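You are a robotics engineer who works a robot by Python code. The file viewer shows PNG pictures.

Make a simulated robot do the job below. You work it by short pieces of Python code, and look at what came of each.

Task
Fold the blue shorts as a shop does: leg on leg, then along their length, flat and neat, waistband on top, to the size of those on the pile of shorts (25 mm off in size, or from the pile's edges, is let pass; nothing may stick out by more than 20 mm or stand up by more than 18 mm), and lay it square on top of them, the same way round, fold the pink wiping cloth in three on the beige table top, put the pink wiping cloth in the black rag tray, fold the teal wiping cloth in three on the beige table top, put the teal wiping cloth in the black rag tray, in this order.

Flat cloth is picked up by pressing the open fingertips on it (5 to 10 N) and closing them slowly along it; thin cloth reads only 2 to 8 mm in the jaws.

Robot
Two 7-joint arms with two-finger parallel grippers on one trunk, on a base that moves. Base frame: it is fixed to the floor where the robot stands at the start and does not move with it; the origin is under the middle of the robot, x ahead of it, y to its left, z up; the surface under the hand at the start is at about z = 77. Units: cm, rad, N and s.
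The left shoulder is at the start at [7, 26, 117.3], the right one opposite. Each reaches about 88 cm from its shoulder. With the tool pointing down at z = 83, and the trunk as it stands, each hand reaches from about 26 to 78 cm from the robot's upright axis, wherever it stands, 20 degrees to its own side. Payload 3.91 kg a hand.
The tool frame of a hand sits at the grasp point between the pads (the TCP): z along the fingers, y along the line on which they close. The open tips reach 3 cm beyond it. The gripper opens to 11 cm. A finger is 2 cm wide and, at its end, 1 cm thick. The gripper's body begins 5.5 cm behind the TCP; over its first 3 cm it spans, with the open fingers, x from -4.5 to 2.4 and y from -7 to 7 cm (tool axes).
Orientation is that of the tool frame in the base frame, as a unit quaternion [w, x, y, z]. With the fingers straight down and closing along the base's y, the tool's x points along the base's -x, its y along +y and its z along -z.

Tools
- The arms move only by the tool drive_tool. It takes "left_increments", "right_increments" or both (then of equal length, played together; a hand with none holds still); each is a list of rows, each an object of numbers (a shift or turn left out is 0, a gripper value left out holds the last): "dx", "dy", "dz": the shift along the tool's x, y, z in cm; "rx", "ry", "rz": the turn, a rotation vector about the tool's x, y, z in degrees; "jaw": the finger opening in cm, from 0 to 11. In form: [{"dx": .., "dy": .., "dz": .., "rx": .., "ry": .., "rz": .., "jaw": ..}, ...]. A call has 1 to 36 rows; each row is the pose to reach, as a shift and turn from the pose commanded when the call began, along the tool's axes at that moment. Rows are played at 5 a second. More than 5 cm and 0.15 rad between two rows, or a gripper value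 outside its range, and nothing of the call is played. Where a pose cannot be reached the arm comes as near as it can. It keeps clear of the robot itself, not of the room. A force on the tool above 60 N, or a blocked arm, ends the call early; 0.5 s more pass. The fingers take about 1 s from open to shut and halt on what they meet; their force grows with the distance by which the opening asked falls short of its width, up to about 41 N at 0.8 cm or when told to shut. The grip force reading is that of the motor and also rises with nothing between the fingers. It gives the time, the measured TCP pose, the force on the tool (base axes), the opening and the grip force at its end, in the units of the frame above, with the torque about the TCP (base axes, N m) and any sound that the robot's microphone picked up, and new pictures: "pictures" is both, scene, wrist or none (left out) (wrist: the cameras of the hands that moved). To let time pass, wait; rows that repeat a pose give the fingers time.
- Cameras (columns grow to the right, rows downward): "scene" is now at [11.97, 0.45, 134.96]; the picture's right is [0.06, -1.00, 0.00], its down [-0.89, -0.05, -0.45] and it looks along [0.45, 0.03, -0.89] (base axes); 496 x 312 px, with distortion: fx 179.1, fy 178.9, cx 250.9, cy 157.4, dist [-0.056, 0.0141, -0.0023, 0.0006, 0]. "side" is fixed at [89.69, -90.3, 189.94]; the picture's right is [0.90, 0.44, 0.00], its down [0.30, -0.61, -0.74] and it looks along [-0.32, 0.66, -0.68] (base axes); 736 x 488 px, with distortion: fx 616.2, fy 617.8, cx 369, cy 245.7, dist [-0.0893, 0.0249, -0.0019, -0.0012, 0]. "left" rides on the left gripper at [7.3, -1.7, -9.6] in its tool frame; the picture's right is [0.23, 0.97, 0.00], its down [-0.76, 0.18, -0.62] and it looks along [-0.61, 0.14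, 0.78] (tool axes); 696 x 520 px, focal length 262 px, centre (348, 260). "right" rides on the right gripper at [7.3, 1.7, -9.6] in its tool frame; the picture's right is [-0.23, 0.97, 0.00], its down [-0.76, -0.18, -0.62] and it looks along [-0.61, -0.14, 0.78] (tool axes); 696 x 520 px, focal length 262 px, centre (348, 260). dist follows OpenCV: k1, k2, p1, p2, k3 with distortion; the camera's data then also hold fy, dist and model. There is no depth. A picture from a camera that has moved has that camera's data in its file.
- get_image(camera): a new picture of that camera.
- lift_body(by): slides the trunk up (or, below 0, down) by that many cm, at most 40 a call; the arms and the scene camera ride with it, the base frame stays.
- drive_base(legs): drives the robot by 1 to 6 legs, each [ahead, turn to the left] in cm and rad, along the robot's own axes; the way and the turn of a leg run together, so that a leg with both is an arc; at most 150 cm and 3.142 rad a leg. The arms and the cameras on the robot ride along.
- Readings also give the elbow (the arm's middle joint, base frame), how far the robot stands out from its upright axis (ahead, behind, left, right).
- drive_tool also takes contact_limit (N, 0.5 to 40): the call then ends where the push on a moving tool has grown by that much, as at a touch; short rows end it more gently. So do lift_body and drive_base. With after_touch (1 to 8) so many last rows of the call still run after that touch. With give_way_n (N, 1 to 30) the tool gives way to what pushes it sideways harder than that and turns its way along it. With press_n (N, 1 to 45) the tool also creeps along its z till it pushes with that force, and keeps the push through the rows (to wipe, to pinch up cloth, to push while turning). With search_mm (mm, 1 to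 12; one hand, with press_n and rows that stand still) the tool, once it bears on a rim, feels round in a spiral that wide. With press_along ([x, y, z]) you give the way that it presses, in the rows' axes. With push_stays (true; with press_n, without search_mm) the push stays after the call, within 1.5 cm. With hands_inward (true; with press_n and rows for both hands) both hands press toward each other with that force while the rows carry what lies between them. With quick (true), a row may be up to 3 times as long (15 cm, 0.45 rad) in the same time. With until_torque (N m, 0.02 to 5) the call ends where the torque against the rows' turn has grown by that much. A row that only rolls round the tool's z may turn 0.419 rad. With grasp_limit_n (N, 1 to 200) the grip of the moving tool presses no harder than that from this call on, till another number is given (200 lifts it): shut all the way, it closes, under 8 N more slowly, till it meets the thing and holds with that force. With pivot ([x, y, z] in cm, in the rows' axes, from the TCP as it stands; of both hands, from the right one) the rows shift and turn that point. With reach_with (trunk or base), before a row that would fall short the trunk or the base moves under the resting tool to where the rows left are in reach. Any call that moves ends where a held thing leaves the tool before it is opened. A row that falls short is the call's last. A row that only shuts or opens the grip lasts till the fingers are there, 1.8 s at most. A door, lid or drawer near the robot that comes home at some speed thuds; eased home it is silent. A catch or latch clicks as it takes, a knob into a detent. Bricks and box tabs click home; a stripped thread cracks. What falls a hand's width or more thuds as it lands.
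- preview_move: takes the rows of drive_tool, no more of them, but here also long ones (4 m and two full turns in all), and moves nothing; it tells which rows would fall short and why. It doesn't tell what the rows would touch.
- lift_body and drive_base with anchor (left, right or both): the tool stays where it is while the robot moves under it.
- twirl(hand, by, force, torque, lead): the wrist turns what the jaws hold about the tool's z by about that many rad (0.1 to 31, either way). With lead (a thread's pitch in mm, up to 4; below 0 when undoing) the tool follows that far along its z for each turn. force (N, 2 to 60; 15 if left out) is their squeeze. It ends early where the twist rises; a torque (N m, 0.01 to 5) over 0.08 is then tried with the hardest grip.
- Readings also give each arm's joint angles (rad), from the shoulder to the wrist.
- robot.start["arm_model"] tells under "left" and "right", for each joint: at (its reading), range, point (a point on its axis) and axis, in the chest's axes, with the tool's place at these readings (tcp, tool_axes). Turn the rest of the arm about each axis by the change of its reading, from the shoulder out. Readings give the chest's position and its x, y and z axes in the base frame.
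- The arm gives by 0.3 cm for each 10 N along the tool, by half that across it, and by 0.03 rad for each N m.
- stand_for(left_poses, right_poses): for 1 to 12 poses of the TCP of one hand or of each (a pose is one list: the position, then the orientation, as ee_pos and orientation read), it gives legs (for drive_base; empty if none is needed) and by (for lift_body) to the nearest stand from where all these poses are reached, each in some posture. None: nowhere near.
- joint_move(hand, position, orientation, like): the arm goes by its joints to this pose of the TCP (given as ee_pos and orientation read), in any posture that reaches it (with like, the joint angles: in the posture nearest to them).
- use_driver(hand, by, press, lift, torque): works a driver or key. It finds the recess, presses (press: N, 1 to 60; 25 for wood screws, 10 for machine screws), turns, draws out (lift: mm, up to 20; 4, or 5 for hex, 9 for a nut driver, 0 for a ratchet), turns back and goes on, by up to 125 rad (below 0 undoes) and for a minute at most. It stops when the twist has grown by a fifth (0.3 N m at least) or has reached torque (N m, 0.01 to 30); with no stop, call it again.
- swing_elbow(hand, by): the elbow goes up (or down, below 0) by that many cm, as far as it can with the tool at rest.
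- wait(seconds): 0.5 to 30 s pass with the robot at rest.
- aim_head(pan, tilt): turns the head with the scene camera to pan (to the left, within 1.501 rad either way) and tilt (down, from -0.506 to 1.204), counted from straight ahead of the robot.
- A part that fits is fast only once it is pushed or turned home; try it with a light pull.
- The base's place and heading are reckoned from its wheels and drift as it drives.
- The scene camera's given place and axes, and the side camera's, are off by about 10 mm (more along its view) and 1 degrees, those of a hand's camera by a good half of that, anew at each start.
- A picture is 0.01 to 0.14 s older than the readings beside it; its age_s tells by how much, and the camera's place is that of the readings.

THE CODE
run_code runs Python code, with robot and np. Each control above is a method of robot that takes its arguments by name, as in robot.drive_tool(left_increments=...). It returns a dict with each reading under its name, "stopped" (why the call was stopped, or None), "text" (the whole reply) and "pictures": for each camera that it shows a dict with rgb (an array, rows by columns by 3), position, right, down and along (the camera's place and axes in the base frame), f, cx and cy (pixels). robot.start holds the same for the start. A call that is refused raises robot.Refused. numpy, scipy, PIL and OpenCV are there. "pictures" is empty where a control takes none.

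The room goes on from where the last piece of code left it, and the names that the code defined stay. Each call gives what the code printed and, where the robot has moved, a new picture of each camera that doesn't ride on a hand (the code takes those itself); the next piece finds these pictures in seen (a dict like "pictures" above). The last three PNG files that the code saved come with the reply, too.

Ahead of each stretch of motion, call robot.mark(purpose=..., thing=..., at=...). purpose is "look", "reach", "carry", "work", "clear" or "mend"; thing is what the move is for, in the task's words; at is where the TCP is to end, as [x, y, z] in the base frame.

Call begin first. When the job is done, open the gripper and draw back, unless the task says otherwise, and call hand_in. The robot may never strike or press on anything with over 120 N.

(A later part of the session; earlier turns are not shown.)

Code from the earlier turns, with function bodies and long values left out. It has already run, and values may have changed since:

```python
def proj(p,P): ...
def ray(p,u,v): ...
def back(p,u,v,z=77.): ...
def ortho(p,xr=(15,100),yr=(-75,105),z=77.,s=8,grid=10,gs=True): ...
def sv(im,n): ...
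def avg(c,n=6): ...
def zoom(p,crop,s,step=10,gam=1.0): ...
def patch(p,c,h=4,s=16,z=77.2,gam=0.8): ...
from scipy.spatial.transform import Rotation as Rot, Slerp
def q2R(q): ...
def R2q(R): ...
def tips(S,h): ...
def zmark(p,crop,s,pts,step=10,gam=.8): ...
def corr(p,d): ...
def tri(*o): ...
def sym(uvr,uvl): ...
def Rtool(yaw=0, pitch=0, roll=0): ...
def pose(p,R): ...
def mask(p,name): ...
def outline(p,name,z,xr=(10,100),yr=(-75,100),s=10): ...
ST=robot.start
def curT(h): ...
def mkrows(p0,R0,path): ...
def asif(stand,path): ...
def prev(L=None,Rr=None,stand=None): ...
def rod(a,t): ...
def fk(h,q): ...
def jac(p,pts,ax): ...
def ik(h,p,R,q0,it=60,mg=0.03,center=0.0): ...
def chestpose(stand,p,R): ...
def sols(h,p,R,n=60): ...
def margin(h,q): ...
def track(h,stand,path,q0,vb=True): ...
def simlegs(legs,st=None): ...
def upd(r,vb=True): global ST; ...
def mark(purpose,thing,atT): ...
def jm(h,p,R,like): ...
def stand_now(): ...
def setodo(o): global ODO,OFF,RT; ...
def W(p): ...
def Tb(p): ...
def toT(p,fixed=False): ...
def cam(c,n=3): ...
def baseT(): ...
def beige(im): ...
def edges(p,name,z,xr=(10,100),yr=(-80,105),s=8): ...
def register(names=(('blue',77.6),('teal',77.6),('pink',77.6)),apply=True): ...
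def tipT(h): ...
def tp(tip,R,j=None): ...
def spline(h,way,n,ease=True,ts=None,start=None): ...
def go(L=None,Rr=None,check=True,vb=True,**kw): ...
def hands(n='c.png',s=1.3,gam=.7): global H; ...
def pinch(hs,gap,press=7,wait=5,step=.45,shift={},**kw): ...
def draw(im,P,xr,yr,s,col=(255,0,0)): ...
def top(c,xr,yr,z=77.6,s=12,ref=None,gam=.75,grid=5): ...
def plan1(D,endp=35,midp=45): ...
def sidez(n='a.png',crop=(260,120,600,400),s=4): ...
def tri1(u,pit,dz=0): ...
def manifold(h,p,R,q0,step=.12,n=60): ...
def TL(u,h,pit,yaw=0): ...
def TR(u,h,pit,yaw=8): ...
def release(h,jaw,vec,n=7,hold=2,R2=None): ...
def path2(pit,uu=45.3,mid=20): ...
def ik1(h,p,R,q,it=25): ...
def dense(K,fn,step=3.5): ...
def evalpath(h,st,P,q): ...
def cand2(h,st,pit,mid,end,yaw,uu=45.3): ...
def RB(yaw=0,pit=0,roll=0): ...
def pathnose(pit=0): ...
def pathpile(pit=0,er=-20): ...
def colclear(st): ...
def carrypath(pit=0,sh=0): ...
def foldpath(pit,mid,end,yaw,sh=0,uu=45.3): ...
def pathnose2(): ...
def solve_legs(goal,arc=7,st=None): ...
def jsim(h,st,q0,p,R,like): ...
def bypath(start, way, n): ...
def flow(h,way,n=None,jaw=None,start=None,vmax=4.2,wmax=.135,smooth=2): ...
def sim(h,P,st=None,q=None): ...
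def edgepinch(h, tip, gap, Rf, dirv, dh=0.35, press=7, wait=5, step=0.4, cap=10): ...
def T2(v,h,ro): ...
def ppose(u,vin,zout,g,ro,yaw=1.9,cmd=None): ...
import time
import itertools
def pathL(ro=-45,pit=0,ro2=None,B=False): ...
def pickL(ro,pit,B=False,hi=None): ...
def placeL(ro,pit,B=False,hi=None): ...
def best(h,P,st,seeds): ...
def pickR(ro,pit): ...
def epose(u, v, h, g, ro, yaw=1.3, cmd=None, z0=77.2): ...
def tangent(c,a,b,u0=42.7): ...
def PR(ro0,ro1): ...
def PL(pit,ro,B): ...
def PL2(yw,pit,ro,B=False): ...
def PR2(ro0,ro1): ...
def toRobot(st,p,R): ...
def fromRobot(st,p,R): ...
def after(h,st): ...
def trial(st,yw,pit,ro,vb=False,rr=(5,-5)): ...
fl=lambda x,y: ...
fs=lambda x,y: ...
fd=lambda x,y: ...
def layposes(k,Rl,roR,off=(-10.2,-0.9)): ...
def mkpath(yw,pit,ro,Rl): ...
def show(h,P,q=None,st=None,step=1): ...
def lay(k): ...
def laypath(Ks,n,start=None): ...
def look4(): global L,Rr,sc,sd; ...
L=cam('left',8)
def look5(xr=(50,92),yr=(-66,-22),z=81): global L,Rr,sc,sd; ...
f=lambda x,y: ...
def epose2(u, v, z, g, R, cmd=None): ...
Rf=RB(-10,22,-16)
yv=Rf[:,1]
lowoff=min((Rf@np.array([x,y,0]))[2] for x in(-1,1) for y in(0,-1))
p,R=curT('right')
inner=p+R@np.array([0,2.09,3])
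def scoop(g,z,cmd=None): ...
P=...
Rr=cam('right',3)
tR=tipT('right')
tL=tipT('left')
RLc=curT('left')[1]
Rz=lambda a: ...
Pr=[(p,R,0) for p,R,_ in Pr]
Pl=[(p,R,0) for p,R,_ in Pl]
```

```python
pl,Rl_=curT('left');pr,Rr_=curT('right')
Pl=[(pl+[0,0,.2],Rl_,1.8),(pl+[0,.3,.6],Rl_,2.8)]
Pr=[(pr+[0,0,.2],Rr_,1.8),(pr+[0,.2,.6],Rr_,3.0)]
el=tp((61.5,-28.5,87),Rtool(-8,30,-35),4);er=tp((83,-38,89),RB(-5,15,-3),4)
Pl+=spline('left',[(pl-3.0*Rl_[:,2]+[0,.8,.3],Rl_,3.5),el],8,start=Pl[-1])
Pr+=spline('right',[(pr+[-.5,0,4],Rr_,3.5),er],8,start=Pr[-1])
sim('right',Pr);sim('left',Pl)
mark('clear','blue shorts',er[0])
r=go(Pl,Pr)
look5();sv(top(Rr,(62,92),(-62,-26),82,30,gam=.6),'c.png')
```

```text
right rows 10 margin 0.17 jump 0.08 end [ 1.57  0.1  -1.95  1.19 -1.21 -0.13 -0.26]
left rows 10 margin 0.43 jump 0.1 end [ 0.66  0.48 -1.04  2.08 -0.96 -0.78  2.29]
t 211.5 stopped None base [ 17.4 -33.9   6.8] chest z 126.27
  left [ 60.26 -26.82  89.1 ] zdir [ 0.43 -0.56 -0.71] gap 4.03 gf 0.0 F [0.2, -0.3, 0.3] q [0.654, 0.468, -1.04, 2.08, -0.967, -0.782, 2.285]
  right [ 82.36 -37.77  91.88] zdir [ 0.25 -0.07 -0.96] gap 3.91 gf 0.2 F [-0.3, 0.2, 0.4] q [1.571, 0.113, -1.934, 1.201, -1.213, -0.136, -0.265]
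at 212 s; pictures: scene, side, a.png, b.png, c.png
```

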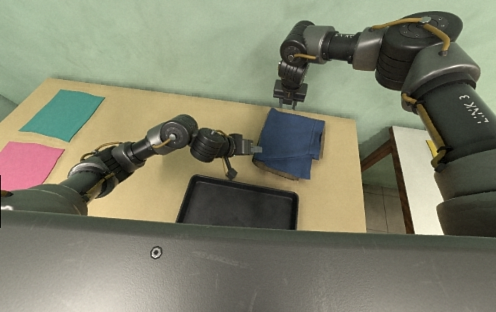

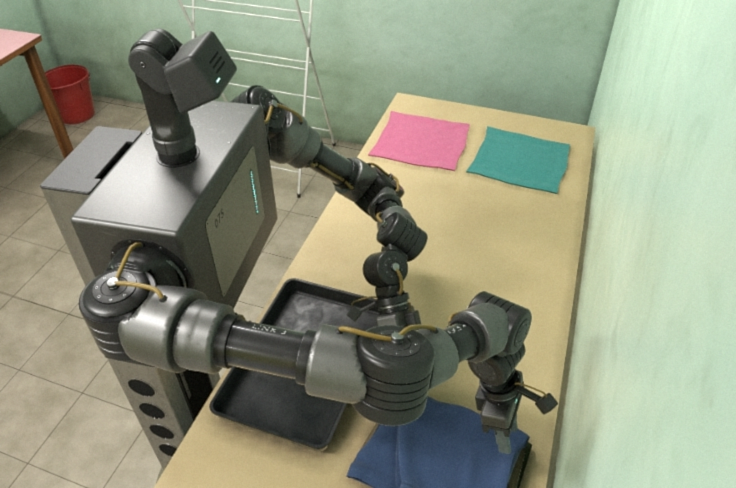

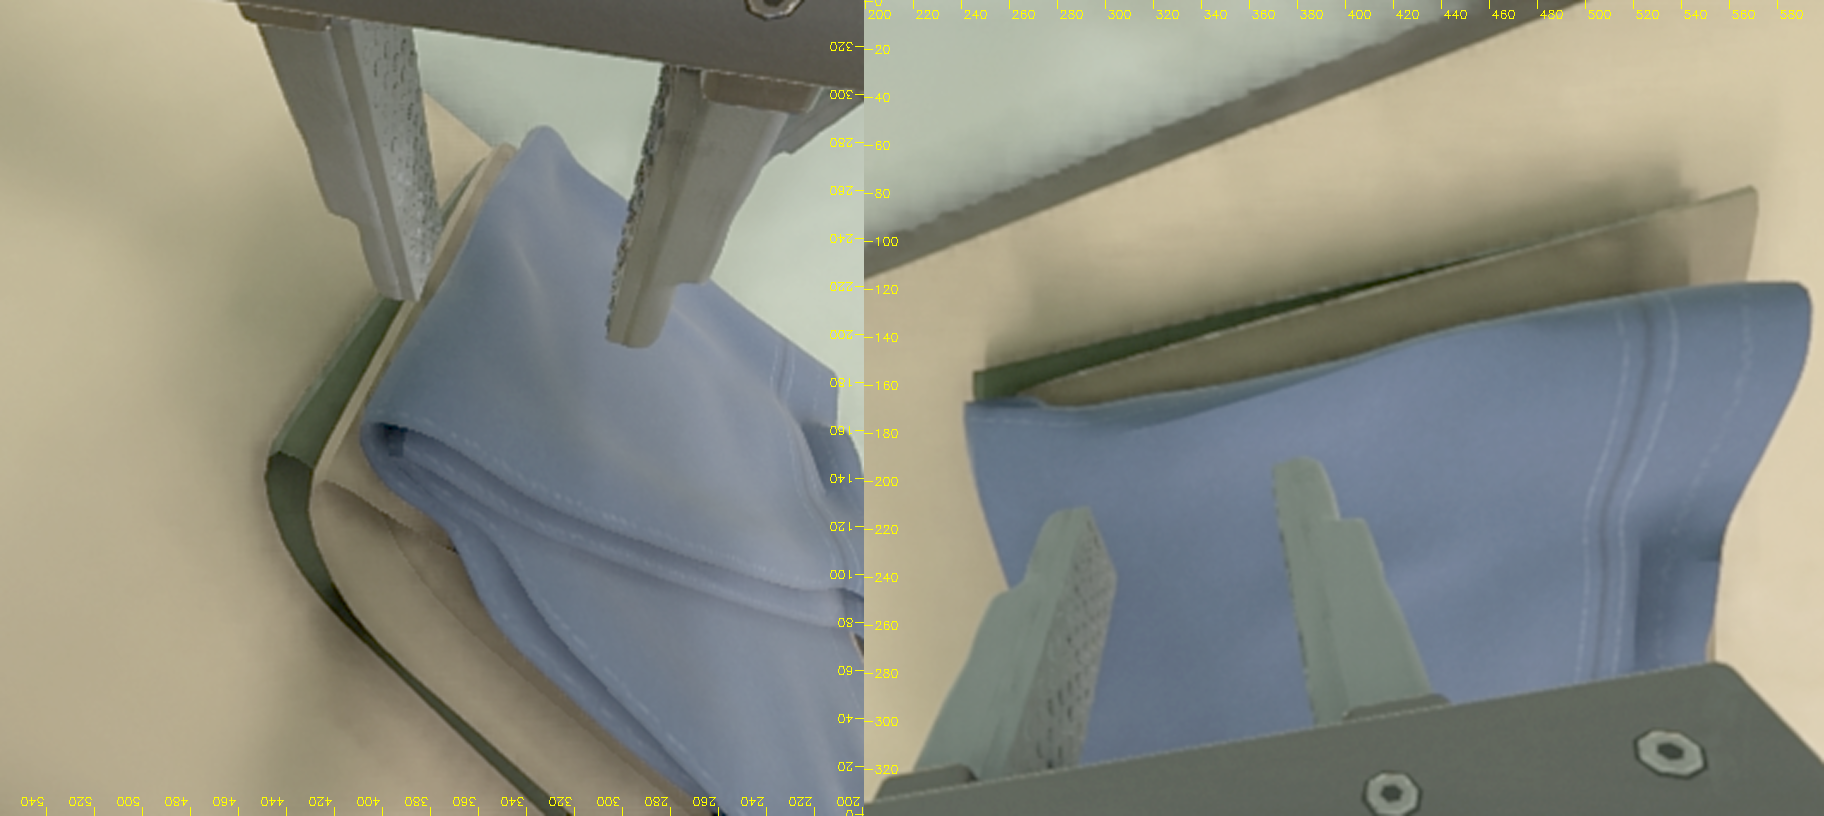

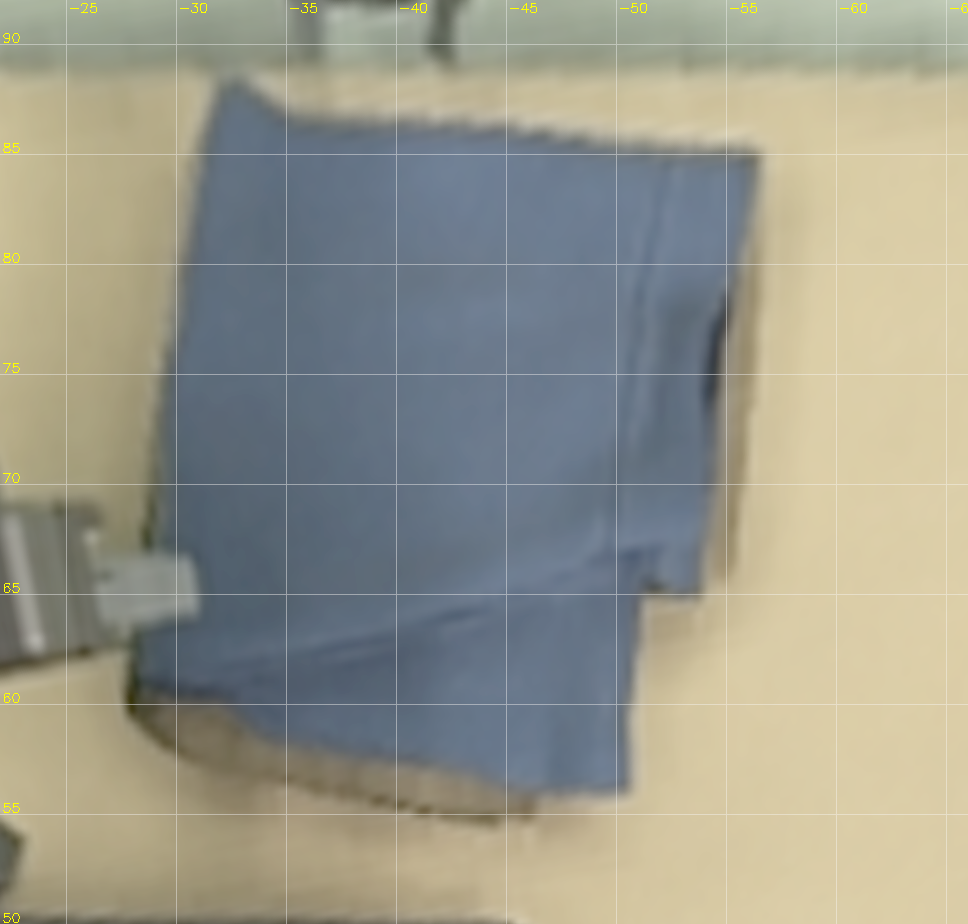

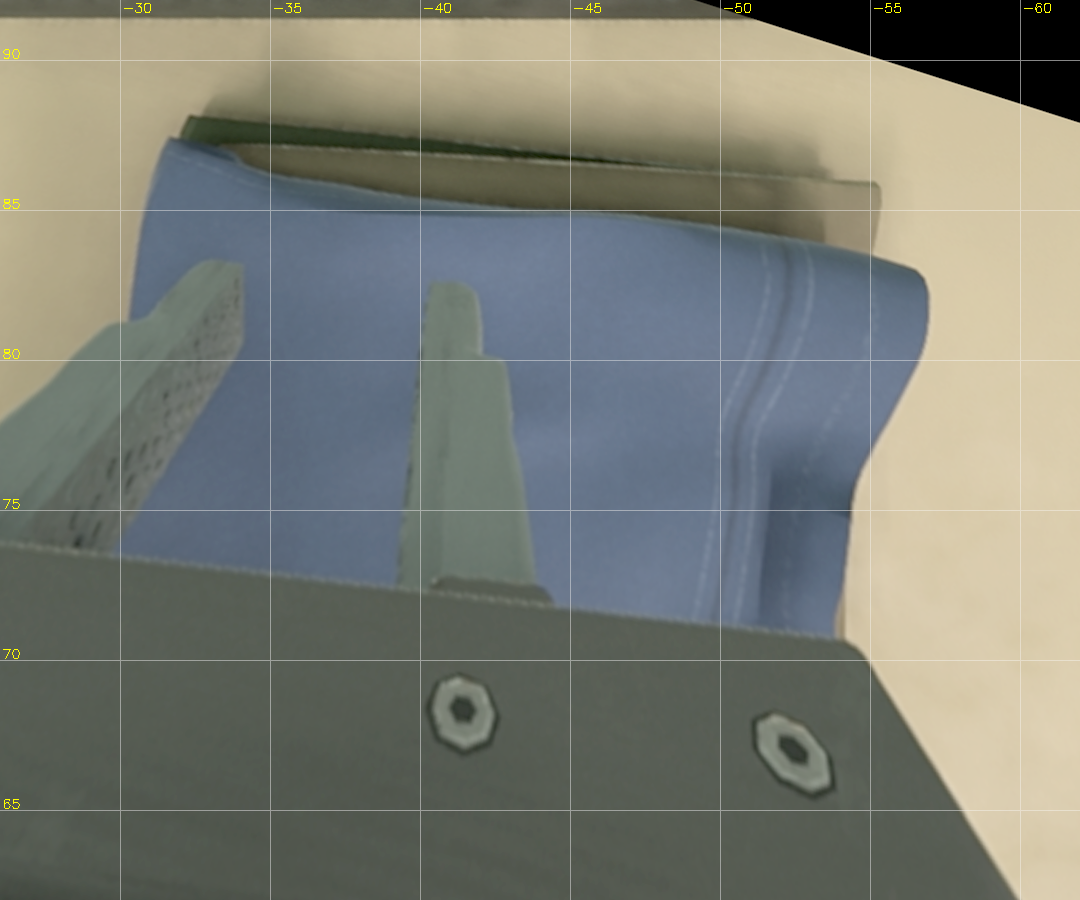

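```python
def lowtip(u,v,z,R,g):
    # pose whose lowest fingertip corner is at z, tips' middle over (u,v)
    off=min((R@np.array([x,y,0]))[2] for x in(-.9,.9) for y in(-g/2-.5,g/2+.5))
    return tp((u,v,z-off),R,g)
def pats(h,spots,first=6,zh=84.8,start=None):
    P=[];st=start
    for i,(u,v,z,R,g,sl) in enumerate(spots):
        sl=np.array(sl)
        up=lowtip(u-sl[0],v-sl[1],zh,R,g);mid=lowtip(u-sl[0],v-sl[1],z+1.3,R,g);dn=lowtip(u-sl[0]*.5,v-sl[1]*.5,z+.15,R,g);dn2=lowtip(u,v,z,R,g)
        P+=spline(h,[up],first if i==0 else 3,start=st)+[mid,dn,dn2,dn2,lowtip(u,v,z+1.8,R,g)]
        st=lowtip(u,v,zh-.5,R,g);P+=[st]
    return P
RLp=Rtool(-95,18,0);RRp=RB(-4.6,15,0)
SL=[(65.3,-29.9,81.0,RLp,4.6,(0,.3)),(76.6,-30.9,81.0,RLp,4.6,(0,.3))]
SR=[(85.3,-35.6,81.0,RRp,4.6,(.6,0)),(84.8,-46,81.0,RRp,4.0,(.7,0)),(84.1,-52.3,80.45,RB(-4.6,15,7),3.2,(.7,0))]
Pl=pats('left',SL,first=14);Pr=pats('right',SR,first=5)
el=tp((68,-22,88),Rtool(-85,45,0),4.6);er=tp((81,-53,91),RB(-4.6,12,5),3.2)
Pl+=spline('left',[el],7,start=Pl[-1]);Pr+=spline('right',[er],7,start=Pr[-1])
print(len(Pl),len(Pr));show('left',Pl,step=4);show('right',Pr,step=4)
print(prev(Pl[:36],Pr[:36])['text'][:500])
```

```text
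36 36
0 [ 61.7 -28.6  86.9] [ 0.67  0.47 -1.04  2.06 -0.98 -0.74  2.24] 0.0 0.45 4
4 [ 62.6 -29.4  86.4] [ 0.83  0.42 -1.11  1.91 -1.11 -0.52  1.91] 0.0 0.35 5
8 [ 63.9 -29.9  85.7] [ 1.02  0.3  -1.24  1.69 -1.27 -0.33  1.45] 0.0 0.2 5
12 [ 65.1 -30.2  85.1] [ 1.16  0.18 -1.36  1.51 -1.36 -0.25  1.06] 0.0 0.11 5
16 [ 65.3 -29.9  81.3] [ 1.12  0.16 -1.41  1.41 -1.3  -0.27  0.92] 0.0 0.17 5
20 [ 68.6 -30.3  84.7] [ 1.2   0.11 -1.39  1.31 -1.34 -0.2   0.89] 0.0 0.13 5
24 [ 76.6 -31.   81.4] [ 1.26 -0.13 -1.52  0.61 -1.21  0.04  0.49] 0.0 0.25 5
28 [ 76.6 -30.9  84.6] [ 1.3  -0.09 -1.47  0.72 -1.27  0.    0.55] 0.0 0.19 5
32 [ 71.5 -25.7  86.5] [ 1.11  0.33 -1.22  1.35 -1.21 -0.06  0.74] 0.0 0.26 5
0 [ 83.4 -37.6  88.4] [ 1.56  0.09 -1.94  1.16 -1.19 -0.13 -0.29] 0.0 0.27 5
4 [ 84.7 -35.6  85. ] [ 1.49  0.04 -1.96  1.   -1.1  -0.11 -0.36] 0.01 0.37 5
8 [ 85.3 -35.6  81.2] [ 1.42 -0.01 -2.    0.87 -1.03 -0.09 -0.43] 0.01 0.4 2
12 [ 84.5 -43.   84.9] [ 1.51  0.23 -1.96  1.21 -1.07 -0.16 -0.37] 0.0 0.39 5
16 [ 84.8 -46.   81.2] [ 1.45  0.28 -2.    1.17 -0.99 -0.18 -0.44] 0.01 0.48 5
20 [ 84.4 -47.8  84.7] [ 1.51  0.38 -1.96  1.31 -1.02 -0.18 -0.42] 0.0 0.45 5
24 [ 83.8 -52.3  81.1] [ 1.44  0.52 -1.97  1.35 -0.85 -0.18 -0.53] 0.0 0.6 3
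28 [ 84.1 -52.3  84.8] [ 1.5   0.54 -1.95  1.4  -0.92 -0.16 -0.5 ] 0.0 0.55 5
32 [ 82.3 -52.7  88.5] [ 1.58  0.57 -1.94  1.51 -1.02 -0.14 -0.43] 0.0 0.44 5
every row is in reach
at 212 s; pictures: scene, side
```

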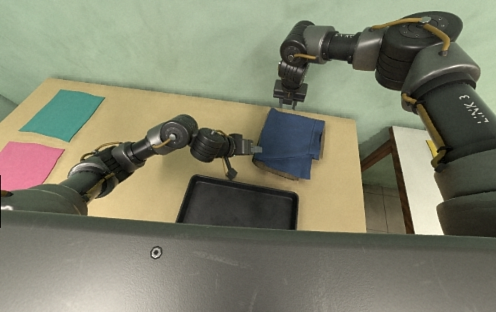

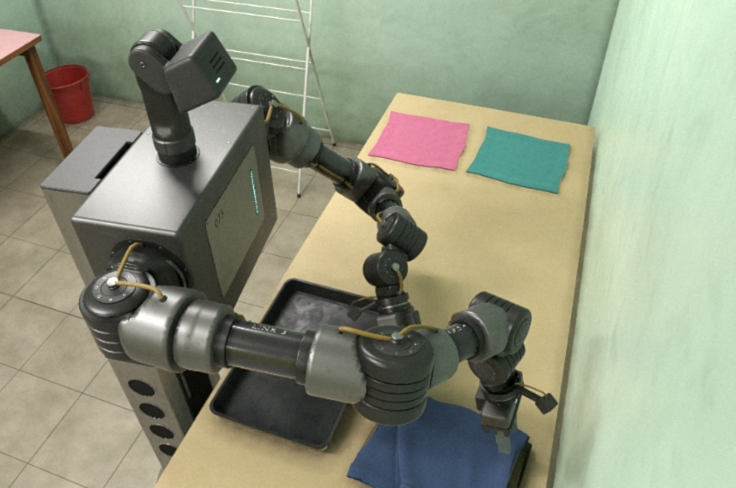

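```python
mark('work','blue shorts',Pr[25][0])
r=go(Pl,Pr)
look5();sv(top(Rr,(62,92),(-62,-26),81.8,30,gam=.6),'c.png')
sv(zoom(L,(100,60,600,340),3.2,20,.5)[::-1,::-1].copy(),'a.png')
```

```text
Traceback (most recent call last):
  File "code120", line 2, in <module>
    r=go(Pl,Pr)
  File "code21", line 28, in go
    r=upd(robot.drive_tool(**a,**kw),vb);return r
          ~~~~~~~~~~~~~~~~^^^^^^^^^^
Refused: row 7 steps farther than a row can; nothing moved
at 212 s; pictures: scene, side
```

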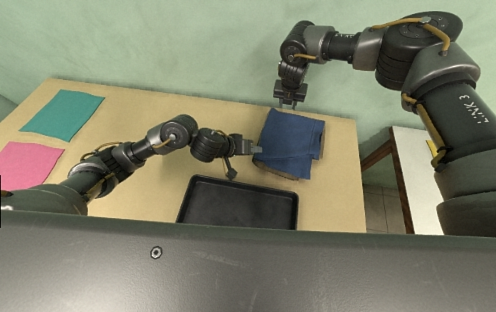

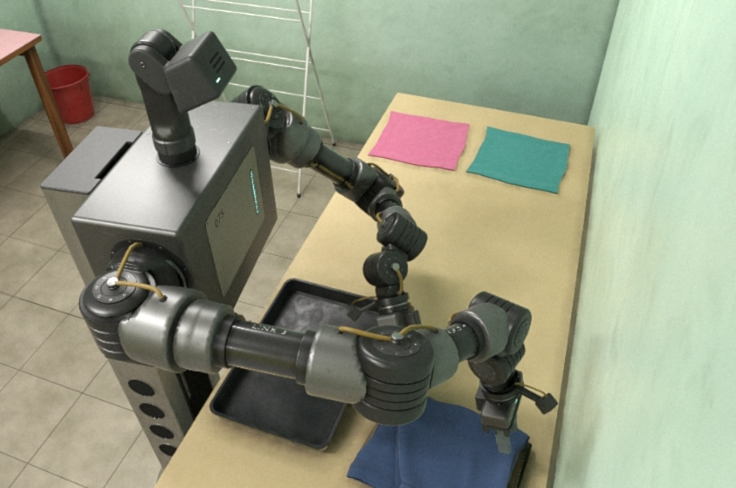

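```python
def steps(h,P):
    S=[curT(h)]+[p[:2] for p in P]
    return round(max(np.linalg.norm(a[0]-b[0]) for a,b in zip(S,S[1:])),2),round(max(Rot.from_matrix(a[1]@b[1].T).magnitude() for a,b in zip(S,S[1:])),3)
def pats(h,spots,first=6,zh=84.8,start=None,nm=3):
    P=[];st=start
    for i,(u,v,z,R,g,sl) in enumerate(spots):
        sl=np.array(sl)
        up=lowtip(u-sl[0],v-sl[1],zh,R,g);mid=lowtip(u-sl[0],v-sl[1],z+1.3,R,g);dn=lowtip(u-sl[0]*.5,v-sl[1]*.5,z+.15,R,g);dn2=lowtip(u,v,z,R,g)
        P+=spline(h,[up],first if i==0 else nm,start=st,ease=False)+[mid,dn,dn2,dn2,lowtip(u,v,z+1.8,R,g)]
        st=lowtip(u,v,zh-.5,R,g);P+=[st]
    return P
Pl=pats('left',SL,first=14);Pr=pats('right',SR,first=5)
Pl+=spline('left',[el],7,start=Pl[-1]);Pr+=spline('right',[er],7,start=Pr[-1])
print(steps('left',Pl),steps('right',Pr))
mark('work','blue shorts',Pr[25][0])
r=go(Pl,Pr)
look5();sv(top(Rr,(62,92),(-62,-26),81.8,30,gam=.6),'c.png')
sv(zoom(L,(100,60,600,340),3.2,20,.5)[::-1,::-1].copy(),'a.png')
```

```text
(np.float64(3.8), 0.12) (np.float64(3.49), 0.041)
t 219.2 stopped None base [ 17.4 -33.9   6.8] chest z 126.22
  left [ 67.82 -19.83  90.15] zdir [ 0.06 -0.7  -0.71] gap 4.62 gf 0.0 F [0.4, -0.5, 0.5] q [1.07, 0.571, -1.309, 1.613, -0.951, 0.091, 0.838]
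  right [ 80.21 -53.15  93.87] zdir [ 0.22  0.07 -0.97] gap 3.12 gf 0.0 F [-0.4, 0.3, 0.2] q [1.635, 0.607, -1.929, 1.599, -1.084, -0.12, -0.368]
at 219 s; pictures: scene, side, b.png, c.png, a.png
```

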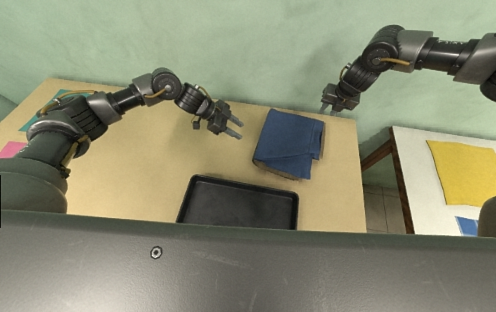

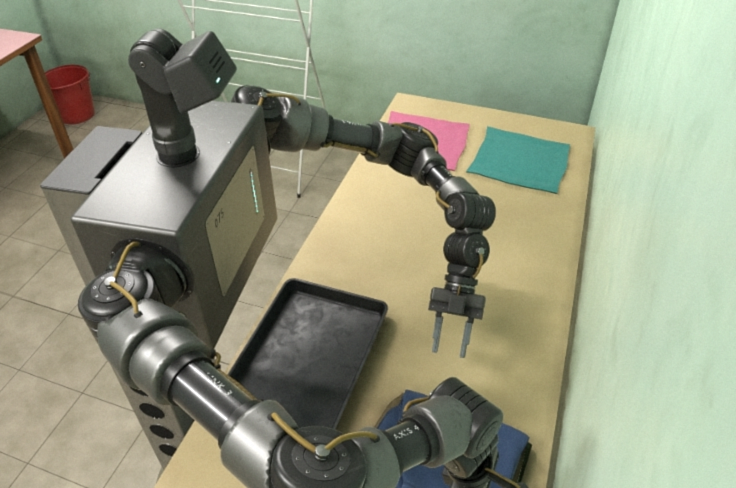

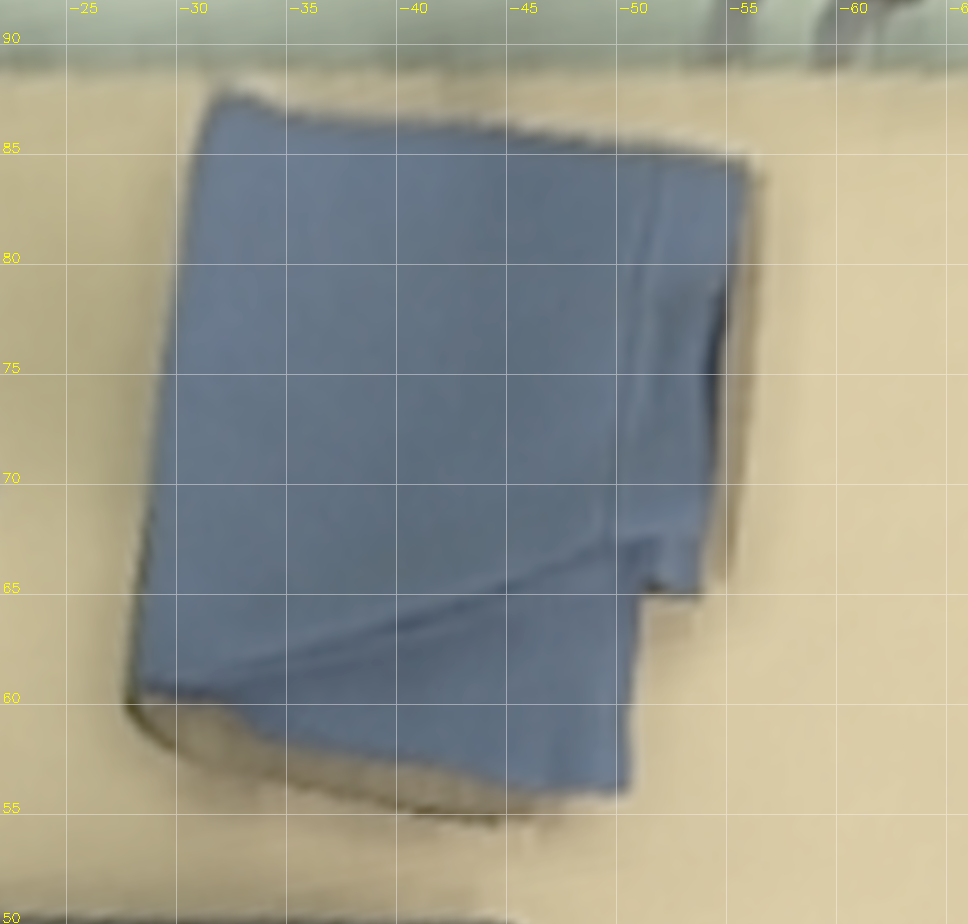

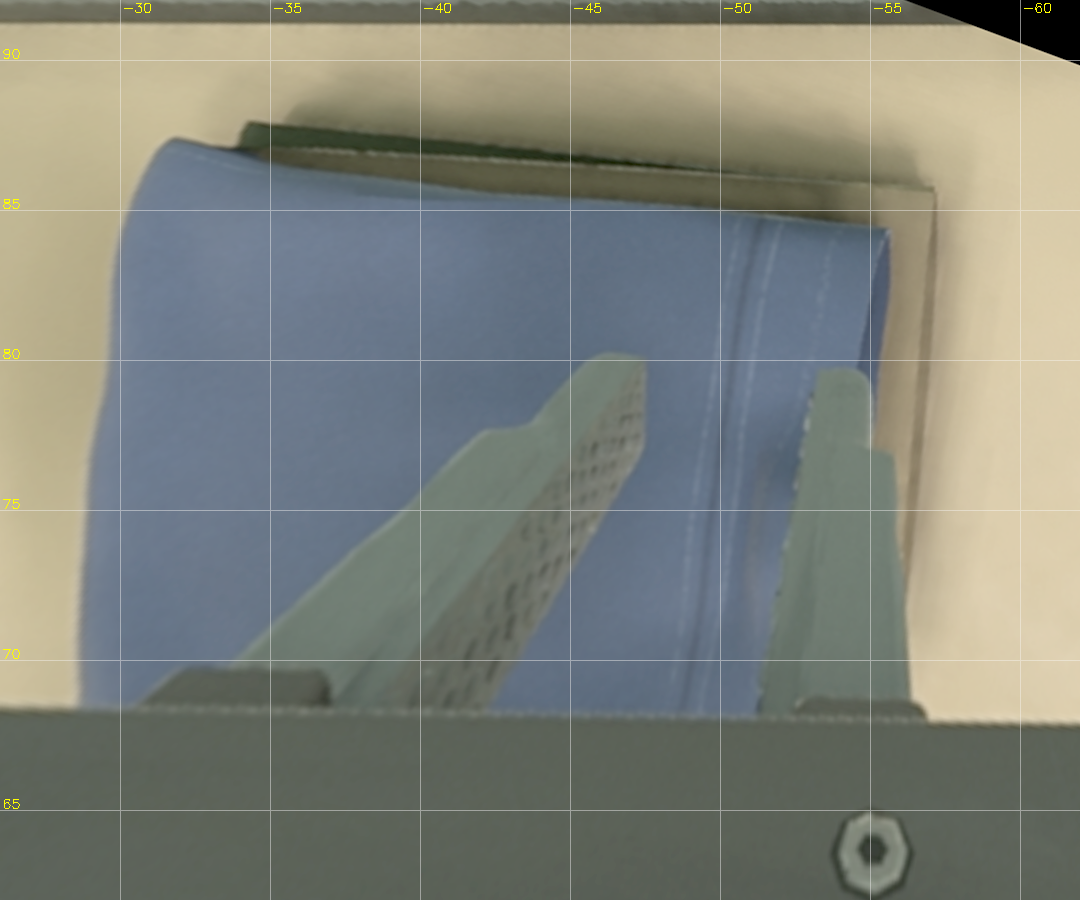

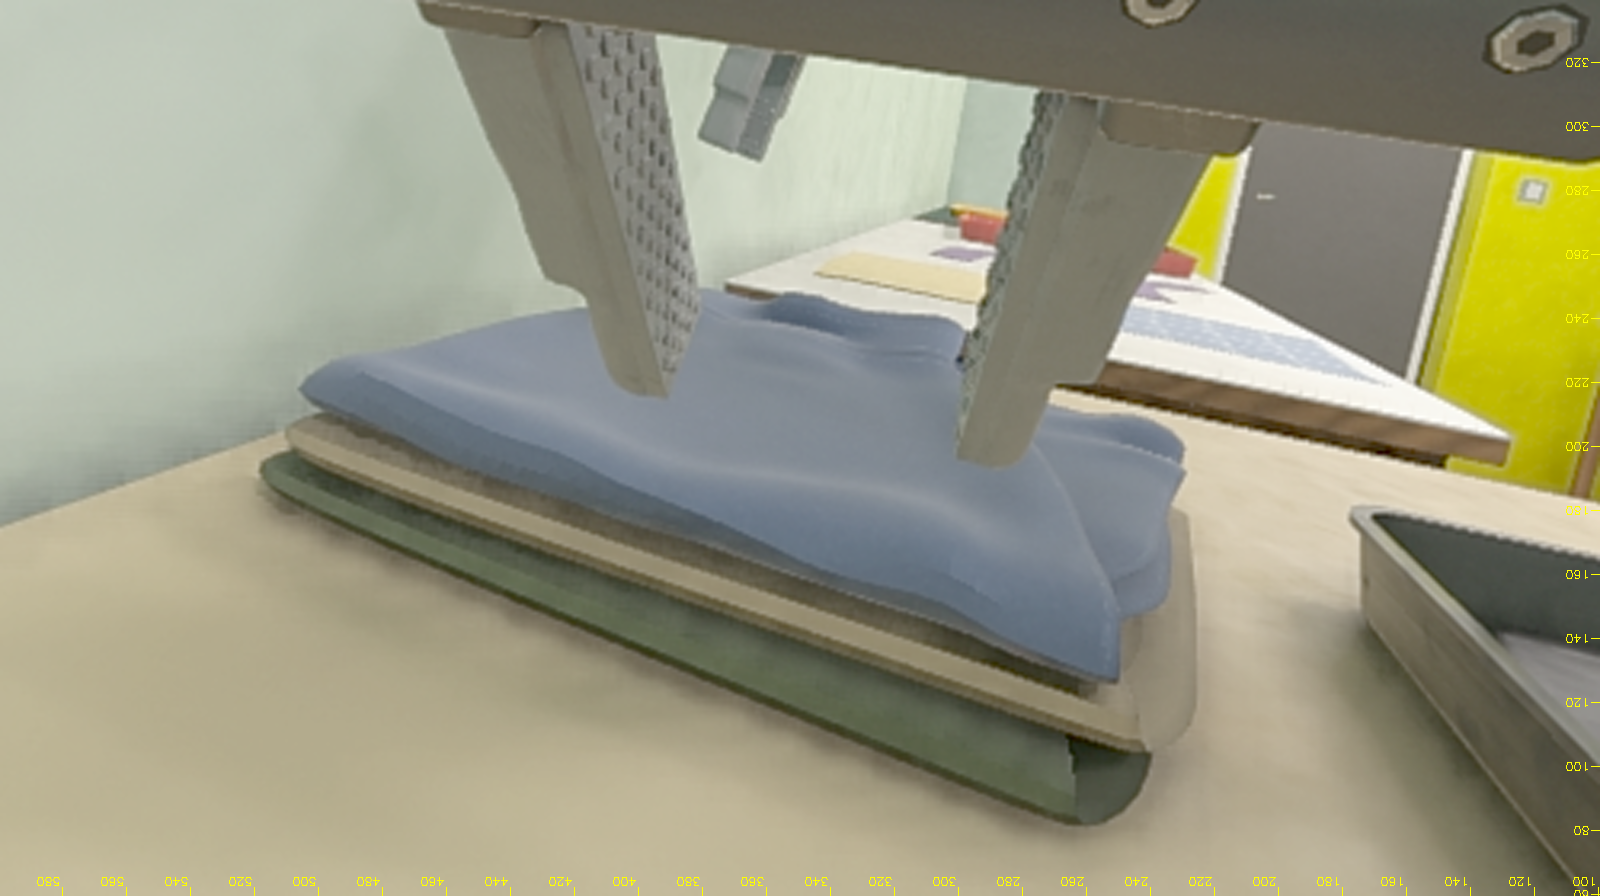

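```python
fl=lambda x,y:(600-x/3.2-.5,340-y/3.2-.5)
def atv(c,uv,v):
    d=ray(c,*uv);o=c['position'];return (o+d*(v-o[1])/d[1]).round(1)
def atu(c,uv,u):
    d=ray(c,*uv);o=c['position'];return (o+d*(u-o[0])/d[0]).round(1)
print(L['position'])
for n,xy,v in[('band hook',(790,293),-54),('band near',(945,318),-53.5),('band far',(712,292),-55),('hem hook',(1140,418),-50),('hem hook',(1140,418),-48),('far nose top',(350,357),-32.5),('nose near corner',(1115,680),-28.4),('pile near corner',(1135,722),-28.3),('pile far corner',(290,425),-30.7)]:
    print(n,atv(L,fl(*xy),v))
for xy in[(430,343),(500,320),(580,309)]: print('far edge',atu(L,fl(*xy),84.5),atu(L,fl(*xy),83))
# nose top silhouette from the right camera, crossed with the plan position
for u in(70,75,80,85):
    pass
sv(zoom(Rr,(100,80,420,340),4.5,20,.5),'a.png');sv(zoom(cam('left',8),(215,100,520,270),5,20,.45)[::-1,::-1].copy(),'b.png');print(Rr['position'])
```

```text
[65.57 -8.15 91.77]
band hook [ 76.4 -54.   83.5]
band near [ 67.6 -53.5  83.9]
band far [ 81.4 -55.   82.5]
hem hook [ 57.6 -50.   81.6]
hem hook [ 57.9 -48.   82.1]
far nose top [ 86.6 -32.5  82.1]
nose near corner [ 61.  -28.4  80.5]
pile near corner [ 60.4 -28.3  79.6]
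pile far corner [ 87.1 -30.7  80. ]
far edge [ 84.5 -33.9  82.8] [ 83.  -31.8  83.5]
far edge [ 84.5 -38.1  82.9] [ 83.  -35.8  83.6]
far edge [ 84.5 -44.9  82.4] [ 83.  -42.   83.1]
[ 84.65 -56.74 104.41]
at 219 s; pictures: a.png, b.png
```

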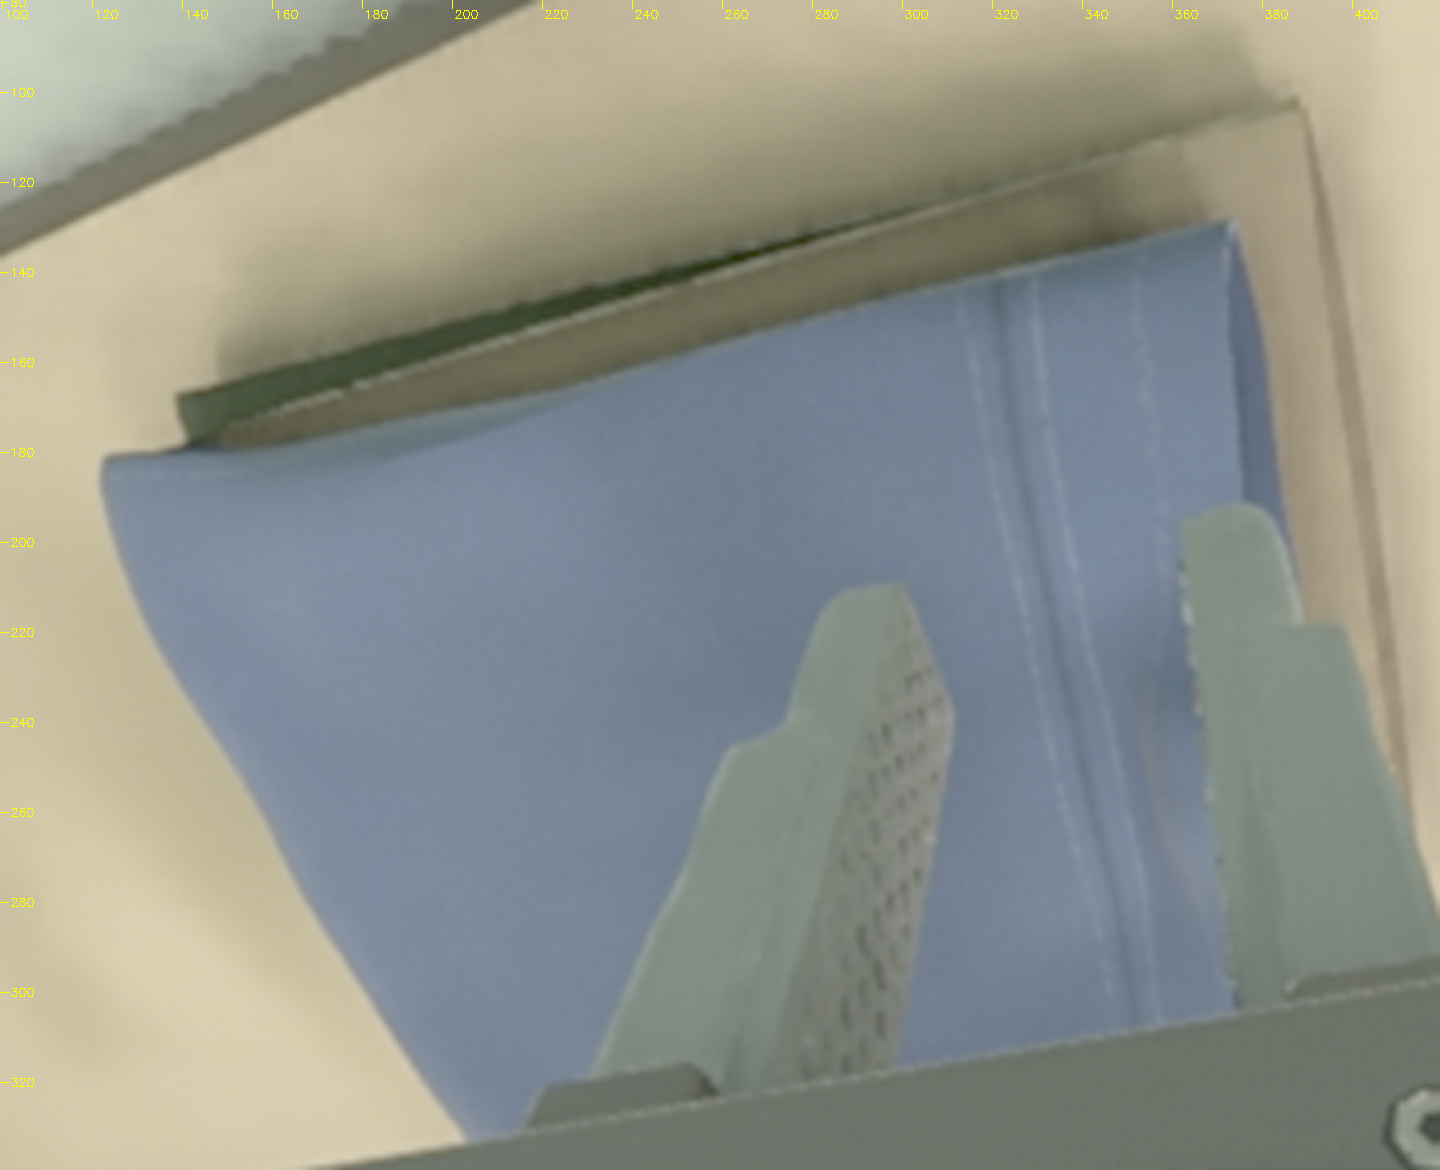

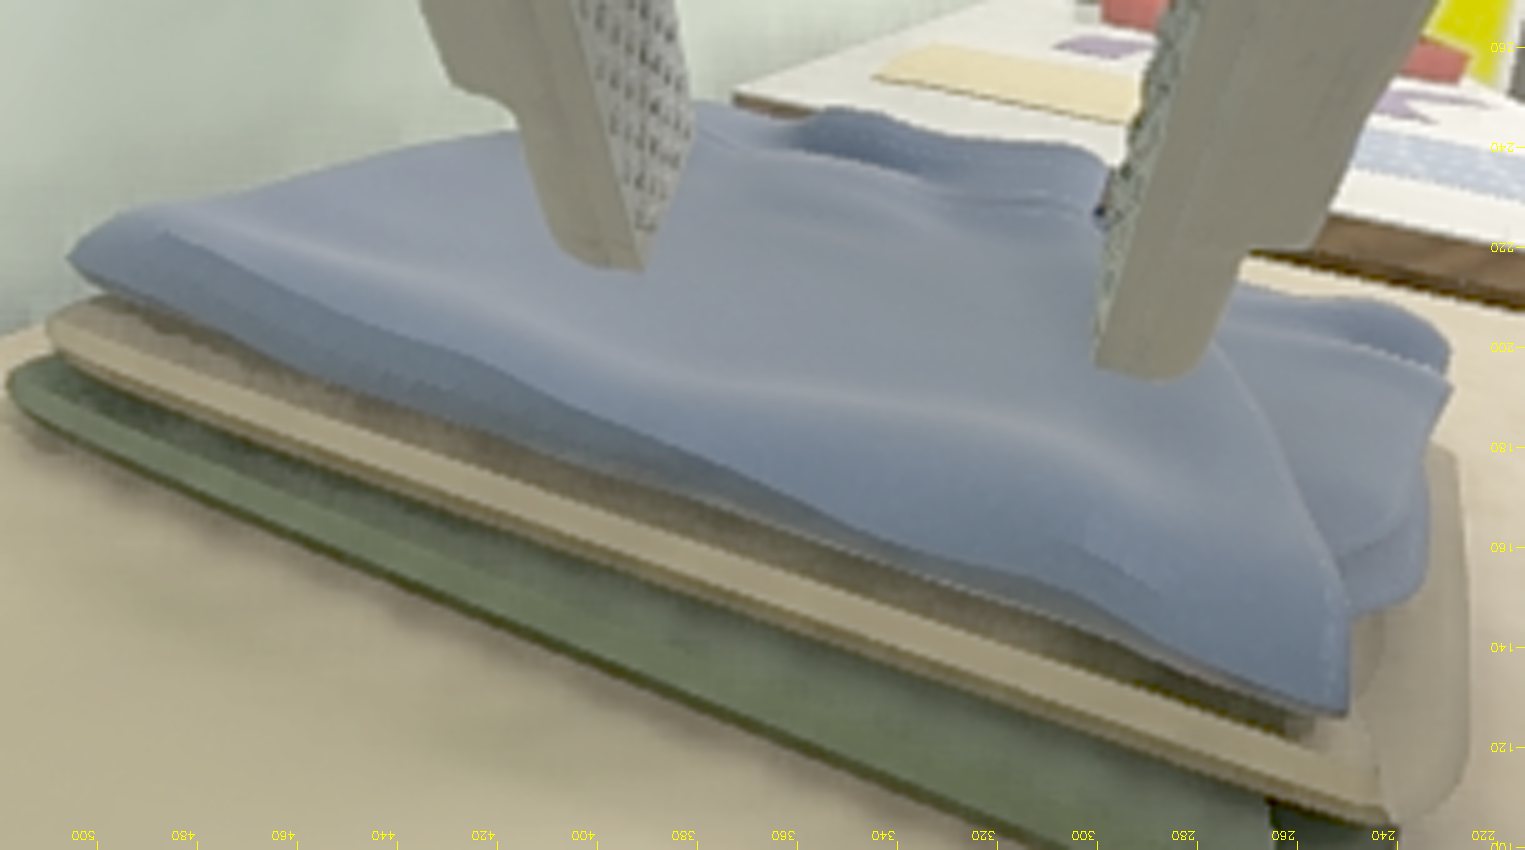

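```python
print([atv(L,(520-x/5-.5,270-y/5-.5),v) for x,y,v in[(1000,420,-31.5),(1000,420,-33),(700,385,-32.5),(350,265,-33)]])
def Rax(yaw,lean,side=0):
    # closing axis at world yaw `yaw`+90; lean: roll about the edge direction; side: pitch along it
    return Rtool(yaw,side,lean)
def foldpaths(c,dirdeg,half=10.5,flip=(0,0),side=(0,0),both=True):
    # c: cloth centre; dirdeg: direction in which the first (near) flap travels
    d=np.array([np.cos(np.radians(dirdeg)),np.sin(np.radians(dirdeg)),0]);l=np.array([-d[1],d[0],0]);c=np.array([c[0],c[1],77.3])
    out={}
    for h,sg,f,sd_ in(('left',1,flip[0],side[0]),('right',-1,flip[1],side[1])):
        def pose(k):
            # k: along, height, lean (fingers point along +d for lean>0)
            R=Rot.from_rotvec(-l*np.radians(k[2])).as_matrix()@Rot.from_rotvec(-sg*d*np.radians(sd_)).as_matrix()@Rtool(dirdeg-90*sg+180*f,0,0)
            return tp(c+d*k[0]+l*sg*half+[0,0,k[1]],R)
        out[h]=dense([(-13,5,8),(-12.5,0,10),(-5,7.5,-5),(3,1.5,-25),(8,6,-15),(12.5,0,-10),(5,7.5,5),(-3,2,25)],pose,step=6)
    return out
QA={'left':[np.array(ST['left_joint angles']),[0.3,.5,-.5,1.6,-.9,-.3,.8],[1.1,.6,-1.8,1.6,-.9,0,1.5],[1.1,.6,-1.8,1.6,-.9,0,-1.5]],
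    'right':[np.array(ST['right_joint angles']),[0.3,.5,-.5,1.6,-.9,.3,-.8],[1.1,.6,-1.8,1.6,-.9,0,-1.5],[1.1,.6,-1.8,1.6,-.9,0,1.5]]}
t0=time.time()
for name,c,dirdeg,stands in[('pink u',(37.2,69),1,itertools.product((-15,-5,5),(25,45,60),(0,20,40),(9,18))),('pink v',(37.2,69),91,itertools.product((0,9),(10,22),(45,60,75),(9,18)))]:
    res=[]
    FP={sd_:foldpaths(c,dirdeg,side=(sd_,sd_)) for sd_ in(0,20)}
    for st in stands:
        if colclear(st)>16.5: continue
        m={}
        for h in('left','right'):
            bs=[(b[0],sd_) for sd_ in FP for b in[best(h,FP[sd_][h],st,QA[h][1:3])] if b]
            m[h]=max(bs,default=(-1,0))
        res.append((float(min(m['left'][0],m['right'][0])),st,[(float(a),b) for a,b in m.values()]))
    res.sort(key=lambda x:-x[0]);print(name)
    for x in res[:10]:print('  ',x)
print(time.time()-t0)
```

```text
[array([ 67.1, -31.5,  82.5]), array([ 67.2, -33. ,  81.9]), array([ 73.2, -32.5,  81.3]), array([ 81.7, -33. ,  81.7])]
pink u
   (0.06, (-5, 60, 0, 9), [(0.06, 20), (0.1, 20)])
   (0.03, (5, 45, 20, 18), [(0.34, 20), (0.03, 0)])
   (0.03, (5, 60, 0, 18), [(0.19, 20), (0.03, 0)])
   (-1.0, (-15, 25, 0, 9), [(-1.0, 0), (-1.0, 0)])
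   (-1.0, (-15, 25, 0, 18), [(-1.0, 0), (-1.0, 0)])
   (-1.0, (-15, 25, 20, 9), [(-1.0, 0), (-1.0, 0)])
   (-1.0, (-15, 25, 20, 18), [(-1.0, 0), (-1.0, 0)])
   (-1.0, (-15, 25, 40, 9), [(-1.0, 0), (-1.0, 0)])
   (-1.0, (-15, 25, 40, 18), [(-1.0, 0), (-1.0, 0)])
   (-1.0, (-15, 45, 0, 9), [(-1.0, 0), (-1.0, 0)])
pink v
   (-1.0, (0, 10, 45, 9), [(-1.0, 0), (-1.0, 0)])
   (-1.0, (0, 10, 45, 18), [(-1.0, 0), (-1.0, 0)])
   (-1.0, (0, 10, 60, 9), [(-1.0, 0), (-1.0, 0)])
   (-1.0, (0, 10, 60, 18), [(-1.0, 0), (-1.0, 0)])
   (-1.0, (0, 10, 75, 9), [(-1.0, 0), (-1.0, 0)])
   (-1.0, (0, 10, 75, 18), [(-1.0, 0), (-1.0, 0)])
   (-1.0, (0, 22, 45, 9), [(0.12, 20), (-1.0, 0)])
   (-1.0, (0, 22, 45, 18), [(0.43, 20), (-1.0, 0)])
   (-1.0, (0, 22, 60, 9), [(0.24, 20), (-1.0, 0)])
   (-1.0, (0, 22, 60, 18), [(-1.0, 0), (-1.0, 0)])
8.468732595443726
at 219 s; pictures: none, as the robot has not moved
```

```python
def marg_at(h,x,y,lf,side,leans=(-20,0,20),seeds=None,z=79):
    sg=1 if h=='left' else -1;st=(0,0,0,lf);b=-1
    for s in seeds:
        q=np.array(s,float);m=9
        for le in leans:
            R=Rot.from_euler('y',-le,degrees=True).as_matrix()@Rtool(0,0,-sg*side)@Rot.from_euler('z',sg*90,degrees=True).as_matrix()
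            q,e,_=ik(h,*chestpose(st,*tp((x,y,z),R)[:2]),q,it=40,center=.3)
            m=min(m,margin(h,q)[0] if e<.15 else -1)
        b=max(b,m)
    return b
seeds=[[.3,.5,-.5,1.6,-.9,-.3,.8],[1.1,.6,-1.8,1.6,-.9,0,1.5]]
t0=time.time()
for lf in(10,20,25):
  for side in(0,20):
    print('lift',lf,'side',side,' cols y=35,25,15,5,-5')
    for x in(75,65,55,45,35,25):
        print(x,[round(float(marg_at('left',x,y,lf,side,seeds=seeds)),2) for y in(35,25,15,5,-5)])
print(time.time()-t0)
```

```text
lift 10 side 0  cols y=35,25,15,5,-5
75 [-1.0, -1.0, -1.0, -1.0, -1.0]
65 [-1.0, -1.0, -1.0, -1.0, -1.0]
55 [0.21, 0.21, 0.25, -1.0, -1.0]
45 [0.24, 0.26, 0.27, 0.23, 0.08]
35 [0.24, 0.22, 0.15, 0.12, 0.05]
25 [0.1, 0.03, -1.0, -1.0, -1.0]
lift 10 side 20  cols y=35,25,15,5,-5
75 [-1.0, -1.0, -1.0, -1.0, -1.0]
65 [-1.0, -1.0, -1.0, -1.0, -1.0]
55 [0.25, 0.35, 0.37, 0.39, 0.13]
45 [0.35, 0.39, 0.41, 0.42, 0.42]
35 [0.39, 0.28, 0.27, 0.36, 0.36]
25 [0.24, 0.12, 0.1, -1.0, 0.03]
lift 20 side 0  cols y=35,25,15,5,-5
75 [-1.0, -1.0, -1.0, -1.0, -1.0]
65 [-1.0, -1.0, -1.0, -1.0, -1.0]
55 [-1.0, -1.0, -1.0, -1.0, -1.0]
45 [0.32, 0.31, 0.29, 0.26, 0.03]
35 [0.35, 0.33, 0.32, 0.18, 0.14]
25 [0.37, 0.19, 0.03, 0.03, -1.0]
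lift 20 side 20  cols y=35,25,15,5,-5
75 [-1.0, -1.0, -1.0, -1.0, -1.0]
65 [-1.0, -1.0, -1.0, -1.0, -1.0]
55 [-1.0, 0.03, 0.08, -1.0, -1.0]
45 [0.46, 0.47, 0.48, 0.48, 0.27]
35 [0.52, 0.53, 0.53, 0.52, 0.46]
25 [0.54, 0.44, 0.43, 0.51, 0.51]
lift 25 side 0  cols y=35,25,15,5,-5
75 [-1.0, -1.0, -1.0, -1.0, -1.0]
65 [-1.0, -1.0, -1.0, -1.0, -1.0]
55 [-1.0, -1.0, -1.0, -1.0, -1.0]
45 [0.37, 0.35, 0.33, 0.08, -1.0]
35 [0.41, 0.38, 0.35, 0.32, 0.08]
25 [0.45, 0.4, 0.35, 0.28, 0.21]
lift 25 side 20  cols y=35,25,15,5,-5
75 [-1.0, -1.0, -1.0, -1.0, -1.0]
65 [-1.0, -1.0, -1.0, -1.0, -1.0]
55 [-1.0, -1.0, -1.0, -1.0, -1.0]
45 [0.5, 0.52, 0.53, 0.43, 0.12]
35 [0.58, 0.59, 0.58, 0.56, 0.4]
25 [0.68, 0.62, 0.61, 0.6, 0.5]
7.452202320098877
at 219 s; pictures: none, as the robot has not moved
```

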